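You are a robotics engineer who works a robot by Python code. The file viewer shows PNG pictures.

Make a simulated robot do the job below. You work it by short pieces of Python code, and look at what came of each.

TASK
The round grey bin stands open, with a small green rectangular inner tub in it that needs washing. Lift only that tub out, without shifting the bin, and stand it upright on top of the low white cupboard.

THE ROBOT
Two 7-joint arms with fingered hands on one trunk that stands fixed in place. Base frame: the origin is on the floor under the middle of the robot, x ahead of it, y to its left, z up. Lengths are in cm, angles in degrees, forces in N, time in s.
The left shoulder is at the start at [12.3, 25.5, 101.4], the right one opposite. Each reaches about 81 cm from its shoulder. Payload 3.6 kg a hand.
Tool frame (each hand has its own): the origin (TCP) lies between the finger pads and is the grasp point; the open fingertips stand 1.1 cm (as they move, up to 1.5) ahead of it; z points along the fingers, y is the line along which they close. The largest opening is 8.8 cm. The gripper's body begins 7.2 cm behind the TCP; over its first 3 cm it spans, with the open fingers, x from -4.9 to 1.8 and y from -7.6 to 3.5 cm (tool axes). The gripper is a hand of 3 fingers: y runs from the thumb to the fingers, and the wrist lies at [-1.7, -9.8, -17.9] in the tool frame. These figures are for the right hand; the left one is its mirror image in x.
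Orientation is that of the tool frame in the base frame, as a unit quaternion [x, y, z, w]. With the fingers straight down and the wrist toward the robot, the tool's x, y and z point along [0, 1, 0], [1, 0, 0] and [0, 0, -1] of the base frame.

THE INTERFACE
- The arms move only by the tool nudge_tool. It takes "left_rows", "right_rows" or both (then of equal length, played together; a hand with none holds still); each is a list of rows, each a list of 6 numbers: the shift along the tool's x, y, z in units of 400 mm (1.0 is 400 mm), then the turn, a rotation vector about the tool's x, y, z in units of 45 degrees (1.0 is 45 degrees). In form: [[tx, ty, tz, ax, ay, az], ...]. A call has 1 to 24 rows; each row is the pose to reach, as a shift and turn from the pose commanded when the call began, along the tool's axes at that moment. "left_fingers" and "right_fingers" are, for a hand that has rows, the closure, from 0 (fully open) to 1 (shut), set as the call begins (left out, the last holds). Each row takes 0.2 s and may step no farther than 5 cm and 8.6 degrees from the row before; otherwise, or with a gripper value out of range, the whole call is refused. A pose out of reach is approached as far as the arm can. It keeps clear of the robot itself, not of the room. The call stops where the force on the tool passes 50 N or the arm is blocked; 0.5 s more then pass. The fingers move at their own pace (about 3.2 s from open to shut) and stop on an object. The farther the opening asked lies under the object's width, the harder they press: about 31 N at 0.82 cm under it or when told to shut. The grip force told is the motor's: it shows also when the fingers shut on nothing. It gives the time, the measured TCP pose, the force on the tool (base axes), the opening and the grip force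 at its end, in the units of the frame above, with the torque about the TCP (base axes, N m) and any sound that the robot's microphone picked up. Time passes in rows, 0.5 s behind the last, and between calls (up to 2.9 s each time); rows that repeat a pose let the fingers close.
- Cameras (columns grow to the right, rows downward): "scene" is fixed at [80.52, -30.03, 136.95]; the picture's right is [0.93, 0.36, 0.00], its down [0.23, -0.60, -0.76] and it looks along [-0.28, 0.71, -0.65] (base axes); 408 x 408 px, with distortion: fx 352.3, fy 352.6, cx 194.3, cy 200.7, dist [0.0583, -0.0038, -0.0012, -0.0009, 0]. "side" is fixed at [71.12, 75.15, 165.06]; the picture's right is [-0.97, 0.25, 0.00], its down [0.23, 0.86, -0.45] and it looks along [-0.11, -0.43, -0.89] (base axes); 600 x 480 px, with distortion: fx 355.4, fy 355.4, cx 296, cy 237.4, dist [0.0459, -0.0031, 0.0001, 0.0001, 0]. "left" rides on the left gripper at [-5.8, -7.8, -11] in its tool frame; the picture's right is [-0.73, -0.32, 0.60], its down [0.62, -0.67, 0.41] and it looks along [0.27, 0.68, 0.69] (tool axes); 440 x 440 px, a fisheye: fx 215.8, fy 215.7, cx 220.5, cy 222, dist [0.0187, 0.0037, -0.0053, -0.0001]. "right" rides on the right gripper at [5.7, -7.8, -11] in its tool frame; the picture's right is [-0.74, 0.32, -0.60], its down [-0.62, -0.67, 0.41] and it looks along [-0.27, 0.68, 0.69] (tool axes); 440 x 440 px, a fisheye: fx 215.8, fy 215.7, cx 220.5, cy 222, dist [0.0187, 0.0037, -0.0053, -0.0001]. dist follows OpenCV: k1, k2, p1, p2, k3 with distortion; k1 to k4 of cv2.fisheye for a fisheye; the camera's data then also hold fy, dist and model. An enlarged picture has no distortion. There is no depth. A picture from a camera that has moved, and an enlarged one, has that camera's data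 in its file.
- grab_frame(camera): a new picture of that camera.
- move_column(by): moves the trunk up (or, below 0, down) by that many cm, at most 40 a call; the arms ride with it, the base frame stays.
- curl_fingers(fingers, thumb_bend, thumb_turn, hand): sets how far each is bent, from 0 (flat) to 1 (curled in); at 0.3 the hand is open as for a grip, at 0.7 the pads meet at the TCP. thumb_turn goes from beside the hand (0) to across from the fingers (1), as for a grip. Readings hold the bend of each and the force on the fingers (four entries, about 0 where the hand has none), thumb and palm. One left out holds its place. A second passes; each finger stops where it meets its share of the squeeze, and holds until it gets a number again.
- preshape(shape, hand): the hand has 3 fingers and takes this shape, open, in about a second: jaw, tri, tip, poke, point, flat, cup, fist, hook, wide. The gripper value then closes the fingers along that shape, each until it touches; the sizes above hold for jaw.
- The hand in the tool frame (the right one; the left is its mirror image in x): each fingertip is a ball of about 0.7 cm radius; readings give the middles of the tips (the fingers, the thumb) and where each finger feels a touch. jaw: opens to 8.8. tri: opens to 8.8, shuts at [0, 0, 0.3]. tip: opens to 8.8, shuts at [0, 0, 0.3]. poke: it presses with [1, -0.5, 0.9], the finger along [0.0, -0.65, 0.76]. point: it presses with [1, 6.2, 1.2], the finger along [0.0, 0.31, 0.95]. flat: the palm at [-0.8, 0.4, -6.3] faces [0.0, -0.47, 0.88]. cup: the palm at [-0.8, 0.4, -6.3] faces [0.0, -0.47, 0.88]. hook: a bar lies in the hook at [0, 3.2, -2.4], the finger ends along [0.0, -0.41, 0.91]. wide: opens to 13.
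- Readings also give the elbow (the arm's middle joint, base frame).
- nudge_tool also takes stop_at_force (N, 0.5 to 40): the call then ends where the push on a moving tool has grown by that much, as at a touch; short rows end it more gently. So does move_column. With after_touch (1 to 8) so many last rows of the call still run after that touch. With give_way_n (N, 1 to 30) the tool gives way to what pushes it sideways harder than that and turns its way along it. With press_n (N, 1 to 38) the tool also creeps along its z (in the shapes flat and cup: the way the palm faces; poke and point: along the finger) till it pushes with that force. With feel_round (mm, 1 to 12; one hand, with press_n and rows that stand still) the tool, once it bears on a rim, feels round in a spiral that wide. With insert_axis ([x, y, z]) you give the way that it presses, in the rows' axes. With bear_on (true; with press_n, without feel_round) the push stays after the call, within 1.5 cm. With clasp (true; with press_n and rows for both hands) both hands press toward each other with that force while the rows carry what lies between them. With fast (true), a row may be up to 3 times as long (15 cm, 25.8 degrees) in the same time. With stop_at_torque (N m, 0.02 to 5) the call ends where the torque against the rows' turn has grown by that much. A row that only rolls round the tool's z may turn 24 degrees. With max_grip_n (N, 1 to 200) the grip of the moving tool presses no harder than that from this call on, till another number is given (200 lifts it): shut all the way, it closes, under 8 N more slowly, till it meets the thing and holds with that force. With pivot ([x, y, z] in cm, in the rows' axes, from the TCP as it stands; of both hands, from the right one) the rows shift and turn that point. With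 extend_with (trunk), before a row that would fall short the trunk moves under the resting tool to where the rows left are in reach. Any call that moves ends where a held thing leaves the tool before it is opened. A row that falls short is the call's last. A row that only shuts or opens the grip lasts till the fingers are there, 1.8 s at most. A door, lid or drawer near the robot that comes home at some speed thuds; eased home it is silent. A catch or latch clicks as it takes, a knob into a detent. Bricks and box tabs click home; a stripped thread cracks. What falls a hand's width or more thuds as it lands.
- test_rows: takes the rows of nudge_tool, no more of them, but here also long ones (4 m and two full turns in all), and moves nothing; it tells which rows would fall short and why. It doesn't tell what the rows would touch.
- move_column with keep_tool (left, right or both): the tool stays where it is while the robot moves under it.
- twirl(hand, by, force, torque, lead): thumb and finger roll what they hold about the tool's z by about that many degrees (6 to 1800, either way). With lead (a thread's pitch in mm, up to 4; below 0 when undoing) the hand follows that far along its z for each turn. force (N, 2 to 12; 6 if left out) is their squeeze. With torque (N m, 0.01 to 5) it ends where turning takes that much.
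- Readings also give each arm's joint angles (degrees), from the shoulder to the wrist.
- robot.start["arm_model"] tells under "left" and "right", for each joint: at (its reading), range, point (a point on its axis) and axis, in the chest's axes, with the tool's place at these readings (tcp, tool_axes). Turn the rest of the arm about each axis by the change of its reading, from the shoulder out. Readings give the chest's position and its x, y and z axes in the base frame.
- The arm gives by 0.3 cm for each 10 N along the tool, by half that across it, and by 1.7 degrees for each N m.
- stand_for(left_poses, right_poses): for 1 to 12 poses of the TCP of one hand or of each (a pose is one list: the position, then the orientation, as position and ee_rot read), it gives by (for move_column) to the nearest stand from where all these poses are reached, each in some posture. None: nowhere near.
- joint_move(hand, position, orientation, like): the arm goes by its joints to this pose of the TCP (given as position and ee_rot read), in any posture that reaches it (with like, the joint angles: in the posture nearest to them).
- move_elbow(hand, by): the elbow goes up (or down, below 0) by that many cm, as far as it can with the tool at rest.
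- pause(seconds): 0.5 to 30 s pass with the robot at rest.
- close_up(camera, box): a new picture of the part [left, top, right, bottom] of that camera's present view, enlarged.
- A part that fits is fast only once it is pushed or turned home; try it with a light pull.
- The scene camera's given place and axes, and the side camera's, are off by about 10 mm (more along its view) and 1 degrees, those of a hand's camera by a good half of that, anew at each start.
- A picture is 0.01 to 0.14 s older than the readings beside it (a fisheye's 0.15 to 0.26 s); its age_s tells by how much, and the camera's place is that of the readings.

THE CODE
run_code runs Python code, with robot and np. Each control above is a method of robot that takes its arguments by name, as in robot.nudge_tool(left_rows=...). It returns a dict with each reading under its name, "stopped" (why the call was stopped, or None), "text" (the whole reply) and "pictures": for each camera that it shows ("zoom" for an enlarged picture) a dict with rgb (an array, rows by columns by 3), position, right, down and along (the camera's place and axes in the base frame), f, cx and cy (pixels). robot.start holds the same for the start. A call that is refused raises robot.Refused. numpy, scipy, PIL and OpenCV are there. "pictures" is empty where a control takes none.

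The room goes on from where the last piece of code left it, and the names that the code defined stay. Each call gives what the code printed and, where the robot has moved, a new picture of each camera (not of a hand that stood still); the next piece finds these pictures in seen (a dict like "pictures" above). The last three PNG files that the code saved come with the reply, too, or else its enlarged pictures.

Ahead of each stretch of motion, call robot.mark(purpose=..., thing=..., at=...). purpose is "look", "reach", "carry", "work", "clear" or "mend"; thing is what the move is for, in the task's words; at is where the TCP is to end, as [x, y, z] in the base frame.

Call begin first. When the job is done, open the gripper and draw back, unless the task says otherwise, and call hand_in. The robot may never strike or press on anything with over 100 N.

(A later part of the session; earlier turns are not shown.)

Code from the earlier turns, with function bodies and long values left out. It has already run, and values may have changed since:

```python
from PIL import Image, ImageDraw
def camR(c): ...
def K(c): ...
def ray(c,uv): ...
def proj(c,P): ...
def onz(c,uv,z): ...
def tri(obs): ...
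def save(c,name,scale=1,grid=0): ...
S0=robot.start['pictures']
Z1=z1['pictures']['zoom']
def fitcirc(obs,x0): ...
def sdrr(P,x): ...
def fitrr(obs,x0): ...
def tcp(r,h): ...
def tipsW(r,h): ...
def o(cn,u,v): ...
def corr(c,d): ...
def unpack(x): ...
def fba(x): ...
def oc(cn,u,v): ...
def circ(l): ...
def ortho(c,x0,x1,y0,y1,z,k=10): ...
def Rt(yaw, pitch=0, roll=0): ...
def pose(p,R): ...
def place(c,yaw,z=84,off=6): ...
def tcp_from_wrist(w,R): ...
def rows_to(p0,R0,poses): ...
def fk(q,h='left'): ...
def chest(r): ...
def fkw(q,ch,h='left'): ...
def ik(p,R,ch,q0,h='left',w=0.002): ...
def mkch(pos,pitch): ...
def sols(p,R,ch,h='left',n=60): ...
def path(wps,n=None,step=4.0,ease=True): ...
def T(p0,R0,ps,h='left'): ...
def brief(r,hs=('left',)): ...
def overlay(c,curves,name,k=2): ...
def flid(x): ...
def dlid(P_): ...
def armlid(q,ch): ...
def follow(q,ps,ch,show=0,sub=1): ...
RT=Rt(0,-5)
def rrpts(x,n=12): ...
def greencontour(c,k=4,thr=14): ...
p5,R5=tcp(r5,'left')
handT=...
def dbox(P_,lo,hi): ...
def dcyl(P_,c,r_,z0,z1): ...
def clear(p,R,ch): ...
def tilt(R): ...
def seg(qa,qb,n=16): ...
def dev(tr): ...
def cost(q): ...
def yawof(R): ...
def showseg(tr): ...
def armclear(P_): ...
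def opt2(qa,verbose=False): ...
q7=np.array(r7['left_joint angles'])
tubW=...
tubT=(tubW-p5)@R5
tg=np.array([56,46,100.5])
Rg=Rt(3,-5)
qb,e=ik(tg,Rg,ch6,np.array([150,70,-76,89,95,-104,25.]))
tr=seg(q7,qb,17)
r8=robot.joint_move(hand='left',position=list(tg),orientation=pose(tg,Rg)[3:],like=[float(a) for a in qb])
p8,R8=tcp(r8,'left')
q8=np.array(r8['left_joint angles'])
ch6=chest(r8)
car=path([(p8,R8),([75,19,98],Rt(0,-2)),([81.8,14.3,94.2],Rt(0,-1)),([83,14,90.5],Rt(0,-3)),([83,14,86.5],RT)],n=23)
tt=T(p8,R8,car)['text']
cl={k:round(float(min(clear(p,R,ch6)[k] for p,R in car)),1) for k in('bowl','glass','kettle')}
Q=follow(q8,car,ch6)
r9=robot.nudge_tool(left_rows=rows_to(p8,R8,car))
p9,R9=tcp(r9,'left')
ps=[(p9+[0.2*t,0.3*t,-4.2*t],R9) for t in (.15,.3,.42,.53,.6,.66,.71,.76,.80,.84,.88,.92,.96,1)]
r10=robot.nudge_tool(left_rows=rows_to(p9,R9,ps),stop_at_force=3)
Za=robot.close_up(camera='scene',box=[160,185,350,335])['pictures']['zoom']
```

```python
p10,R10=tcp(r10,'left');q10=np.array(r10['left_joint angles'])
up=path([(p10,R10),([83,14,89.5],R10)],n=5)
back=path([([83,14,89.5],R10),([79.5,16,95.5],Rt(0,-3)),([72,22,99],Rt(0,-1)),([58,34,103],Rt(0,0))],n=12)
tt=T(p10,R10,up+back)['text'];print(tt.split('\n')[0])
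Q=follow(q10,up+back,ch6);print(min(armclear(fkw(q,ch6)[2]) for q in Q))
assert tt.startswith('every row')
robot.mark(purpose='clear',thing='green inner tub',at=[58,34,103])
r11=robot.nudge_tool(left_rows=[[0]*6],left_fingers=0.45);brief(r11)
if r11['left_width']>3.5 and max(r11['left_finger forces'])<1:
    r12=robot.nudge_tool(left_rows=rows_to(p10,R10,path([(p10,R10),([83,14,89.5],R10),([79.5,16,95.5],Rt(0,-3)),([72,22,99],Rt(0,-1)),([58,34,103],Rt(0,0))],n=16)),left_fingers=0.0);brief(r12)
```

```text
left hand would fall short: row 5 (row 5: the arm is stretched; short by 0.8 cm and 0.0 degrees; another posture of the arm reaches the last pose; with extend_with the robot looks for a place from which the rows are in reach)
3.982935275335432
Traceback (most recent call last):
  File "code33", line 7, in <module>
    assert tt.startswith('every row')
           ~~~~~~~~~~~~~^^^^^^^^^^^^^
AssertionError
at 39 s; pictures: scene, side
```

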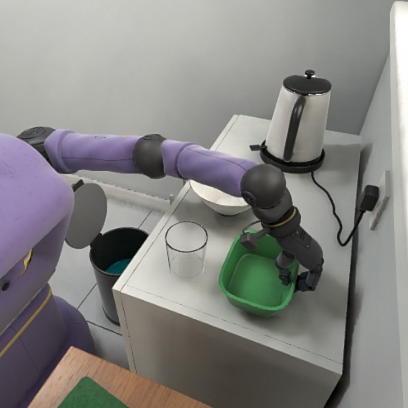

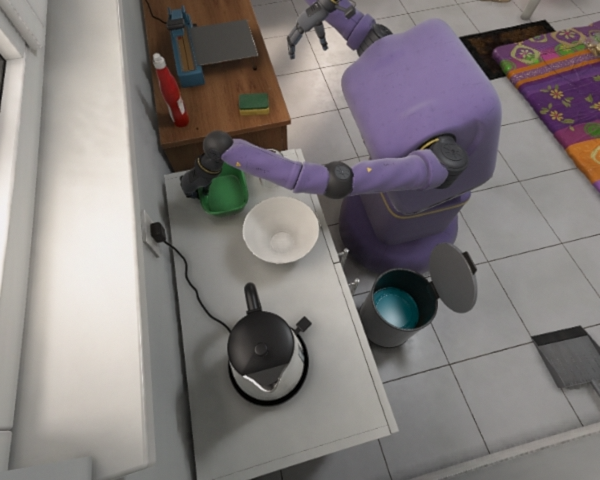

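```python
ret=path([(p10,R10),([82.9,14,88.5],Rt(0,-2)),([79,16,95.5],Rt(0,0)),([72,22,99],Rt(0,0)),([58,34,103],Rt(0,0))],n=17)
tt=T(p10,R10,ret)['text'];print(tt.split('\n')[0]);print([np.round(p,1) for p,_ in ret[:6]])
assert tt.startswith('every row')
robot.mark(purpose='clear',thing='green inner tub',at=[58,34,103])
r11=robot.nudge_tool(left_rows=[[0]*6],left_fingers=0.45);brief(r11)
if r11['left_width']>3.5 and max(r11['left_finger forces'])<1:
    r12=robot.nudge_tool(left_rows=rows_to(p10,R10,ret),left_fingers=0.0);brief(r12)
```

```text
every row is in reach
[array([83.1, 13.9, 84.2]), array([83.1, 14. , 86.2]), array([82.9, 14. , 88.9]), array([81.9, 14.4, 91.6]), array([80.3, 15.2, 94.1]), array([78.7, 16.2, 95.8])]
stopped: None t 40.9
  left position [83.1, 14.07, 83.2]
  left ee_rot [0.708, 0.705, -0.031, -0.028]
  left force [-0.8, -0.6, -0.4]
  left ft_torque [0.0, 0.01, 0.01]
  left width 4.72
  left grasp_force 0.1
  left finger forces [0.0, 0.0, 0.0, 0.1, 0.0, 0.0]
  left fingertips [[-0.96, 3.12, 0.33], [1.05, 3.03, 0.29], [0.14, -3.36, 0.24]]
  left joint angles [124.3, 8.3, -77.8, 37.8, 69.5, -77.0, 29.1]
  left elbow [48.59, 26.78, 94.98]
 chest [16.7, -0.05, 89.74] [[0.9052, 0.0001, -0.4249], [0.0, 1.0, 0.0003], [0.4249, -0.0003, 0.9052]] [-4.0, 71.7]
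stopped: None t 45.3
  left position [57.85, 34.03, 103.08]
  left ee_rot [0.705, 0.709, 0.001, -0.001]
  left force [-0.2, -0.4, 0.0]
  left ft_torque [0.01, -0.02, 0.01]
  left width 8.78
  left grasp_force 0.0
  left finger forces [0.0, 0.1, 0.0, 0.1, 0.0, 0.1]
  left fingertips [[-1.05, 5.13, 0.31], [1.08, 5.1, 0.28], [-0.01, -5.23, 0.08]]
  left joint angles [142.9, 55.5, -62.6, 95.0, 86.0, -110.3, 37.4]
  left elbow [34.78, 49.9, 99.87]
 chest [16.61, 0.08, 89.72] [[0.9055, -0.0001, -0.4243], [-0.0001, 1.0, -0.0003], [0.4243, 0.0003, 0.9055]] [-4.0, 71.7]
at 45 s; pictures: scene, left, side
```

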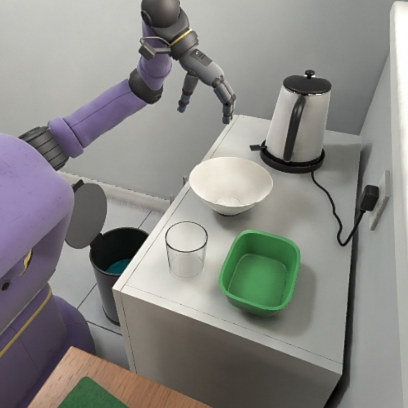

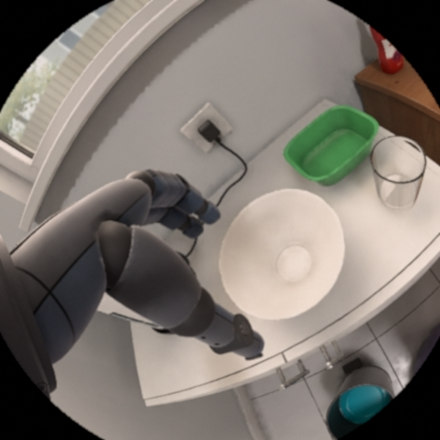

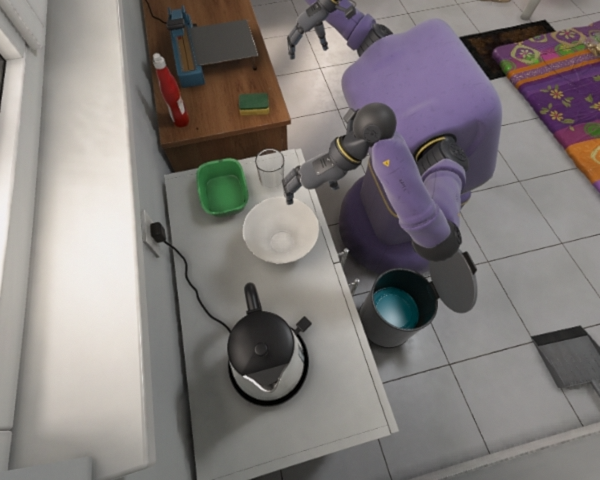

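```python
Ze=robot.close_up(camera='side',box=[350,235,490,355])['pictures']['zoom']
Image.fromarray(np.hstack([Z1['rgb'],Ze['rgb']]).astype('uint8')).save('a.png')
bl=[((np.asarray(S0[c]['rgb']).astype(float)+np.asarray(seen[c]['rgb']))/2).astype('uint8') for c in('scene','side')]
Image.fromarray(bl[1]).resize((1200,960),Image.LANCZOS).save('b.png')
save(robot.close_up(camera='scene',box=[150,150,360,360])['pictures']['zoom'],'c.png',2)
```

```text
at 45 s; pictures: a.png, b.png, c.png
```

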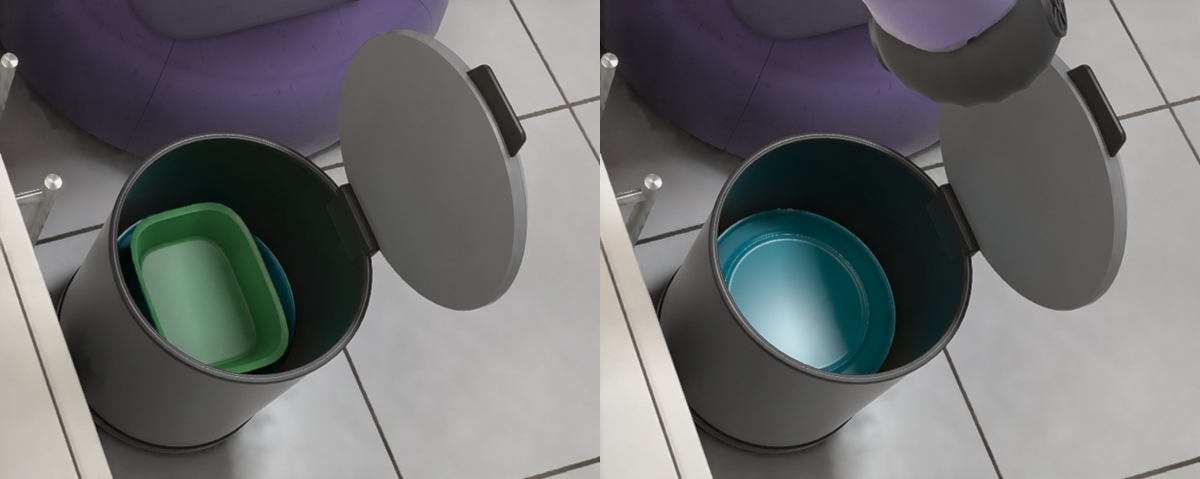

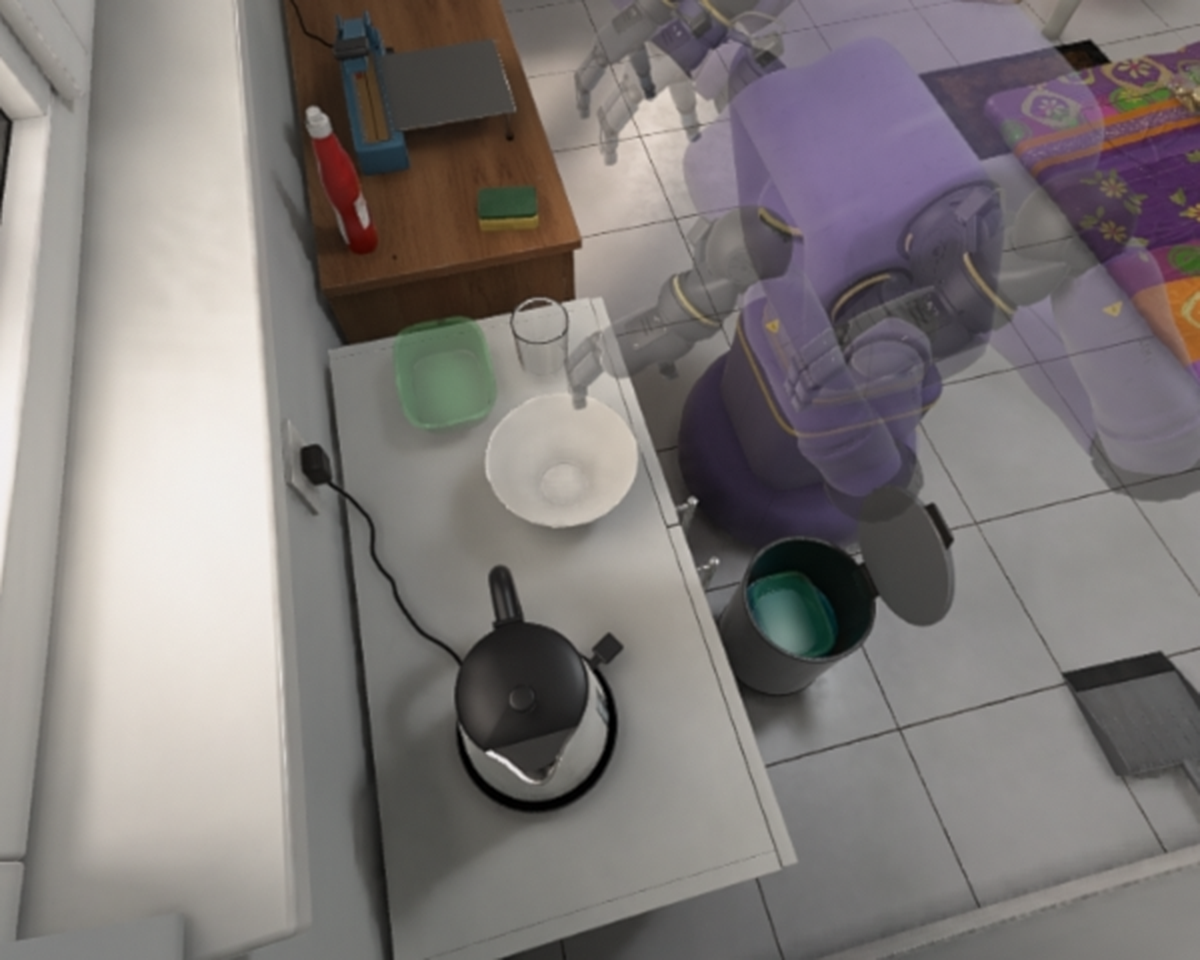

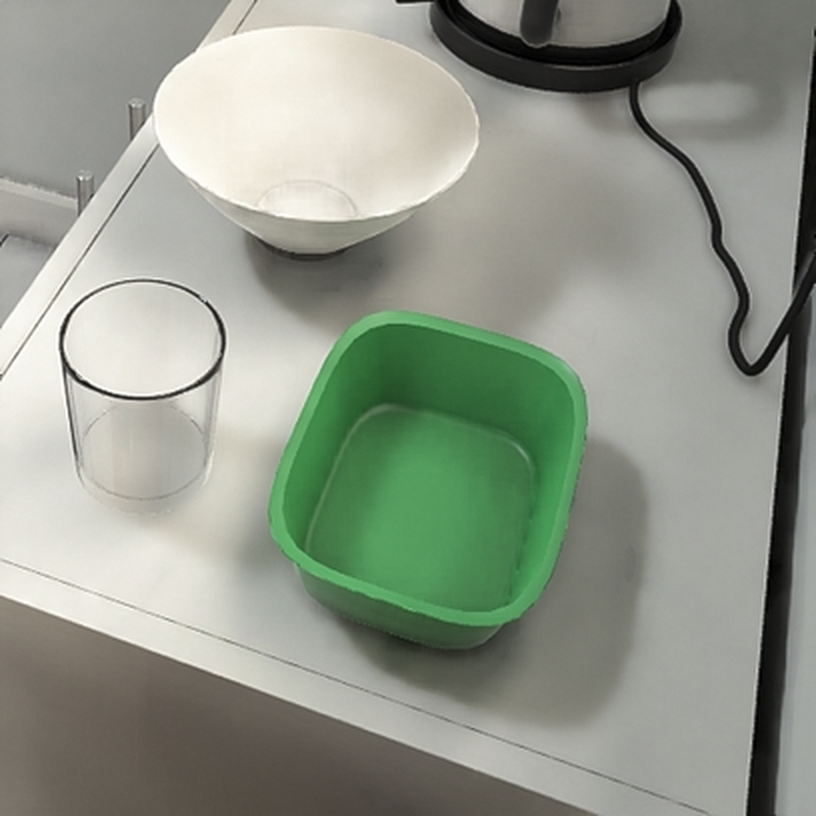

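Request:
hand_in()

```text
Handed in.
```

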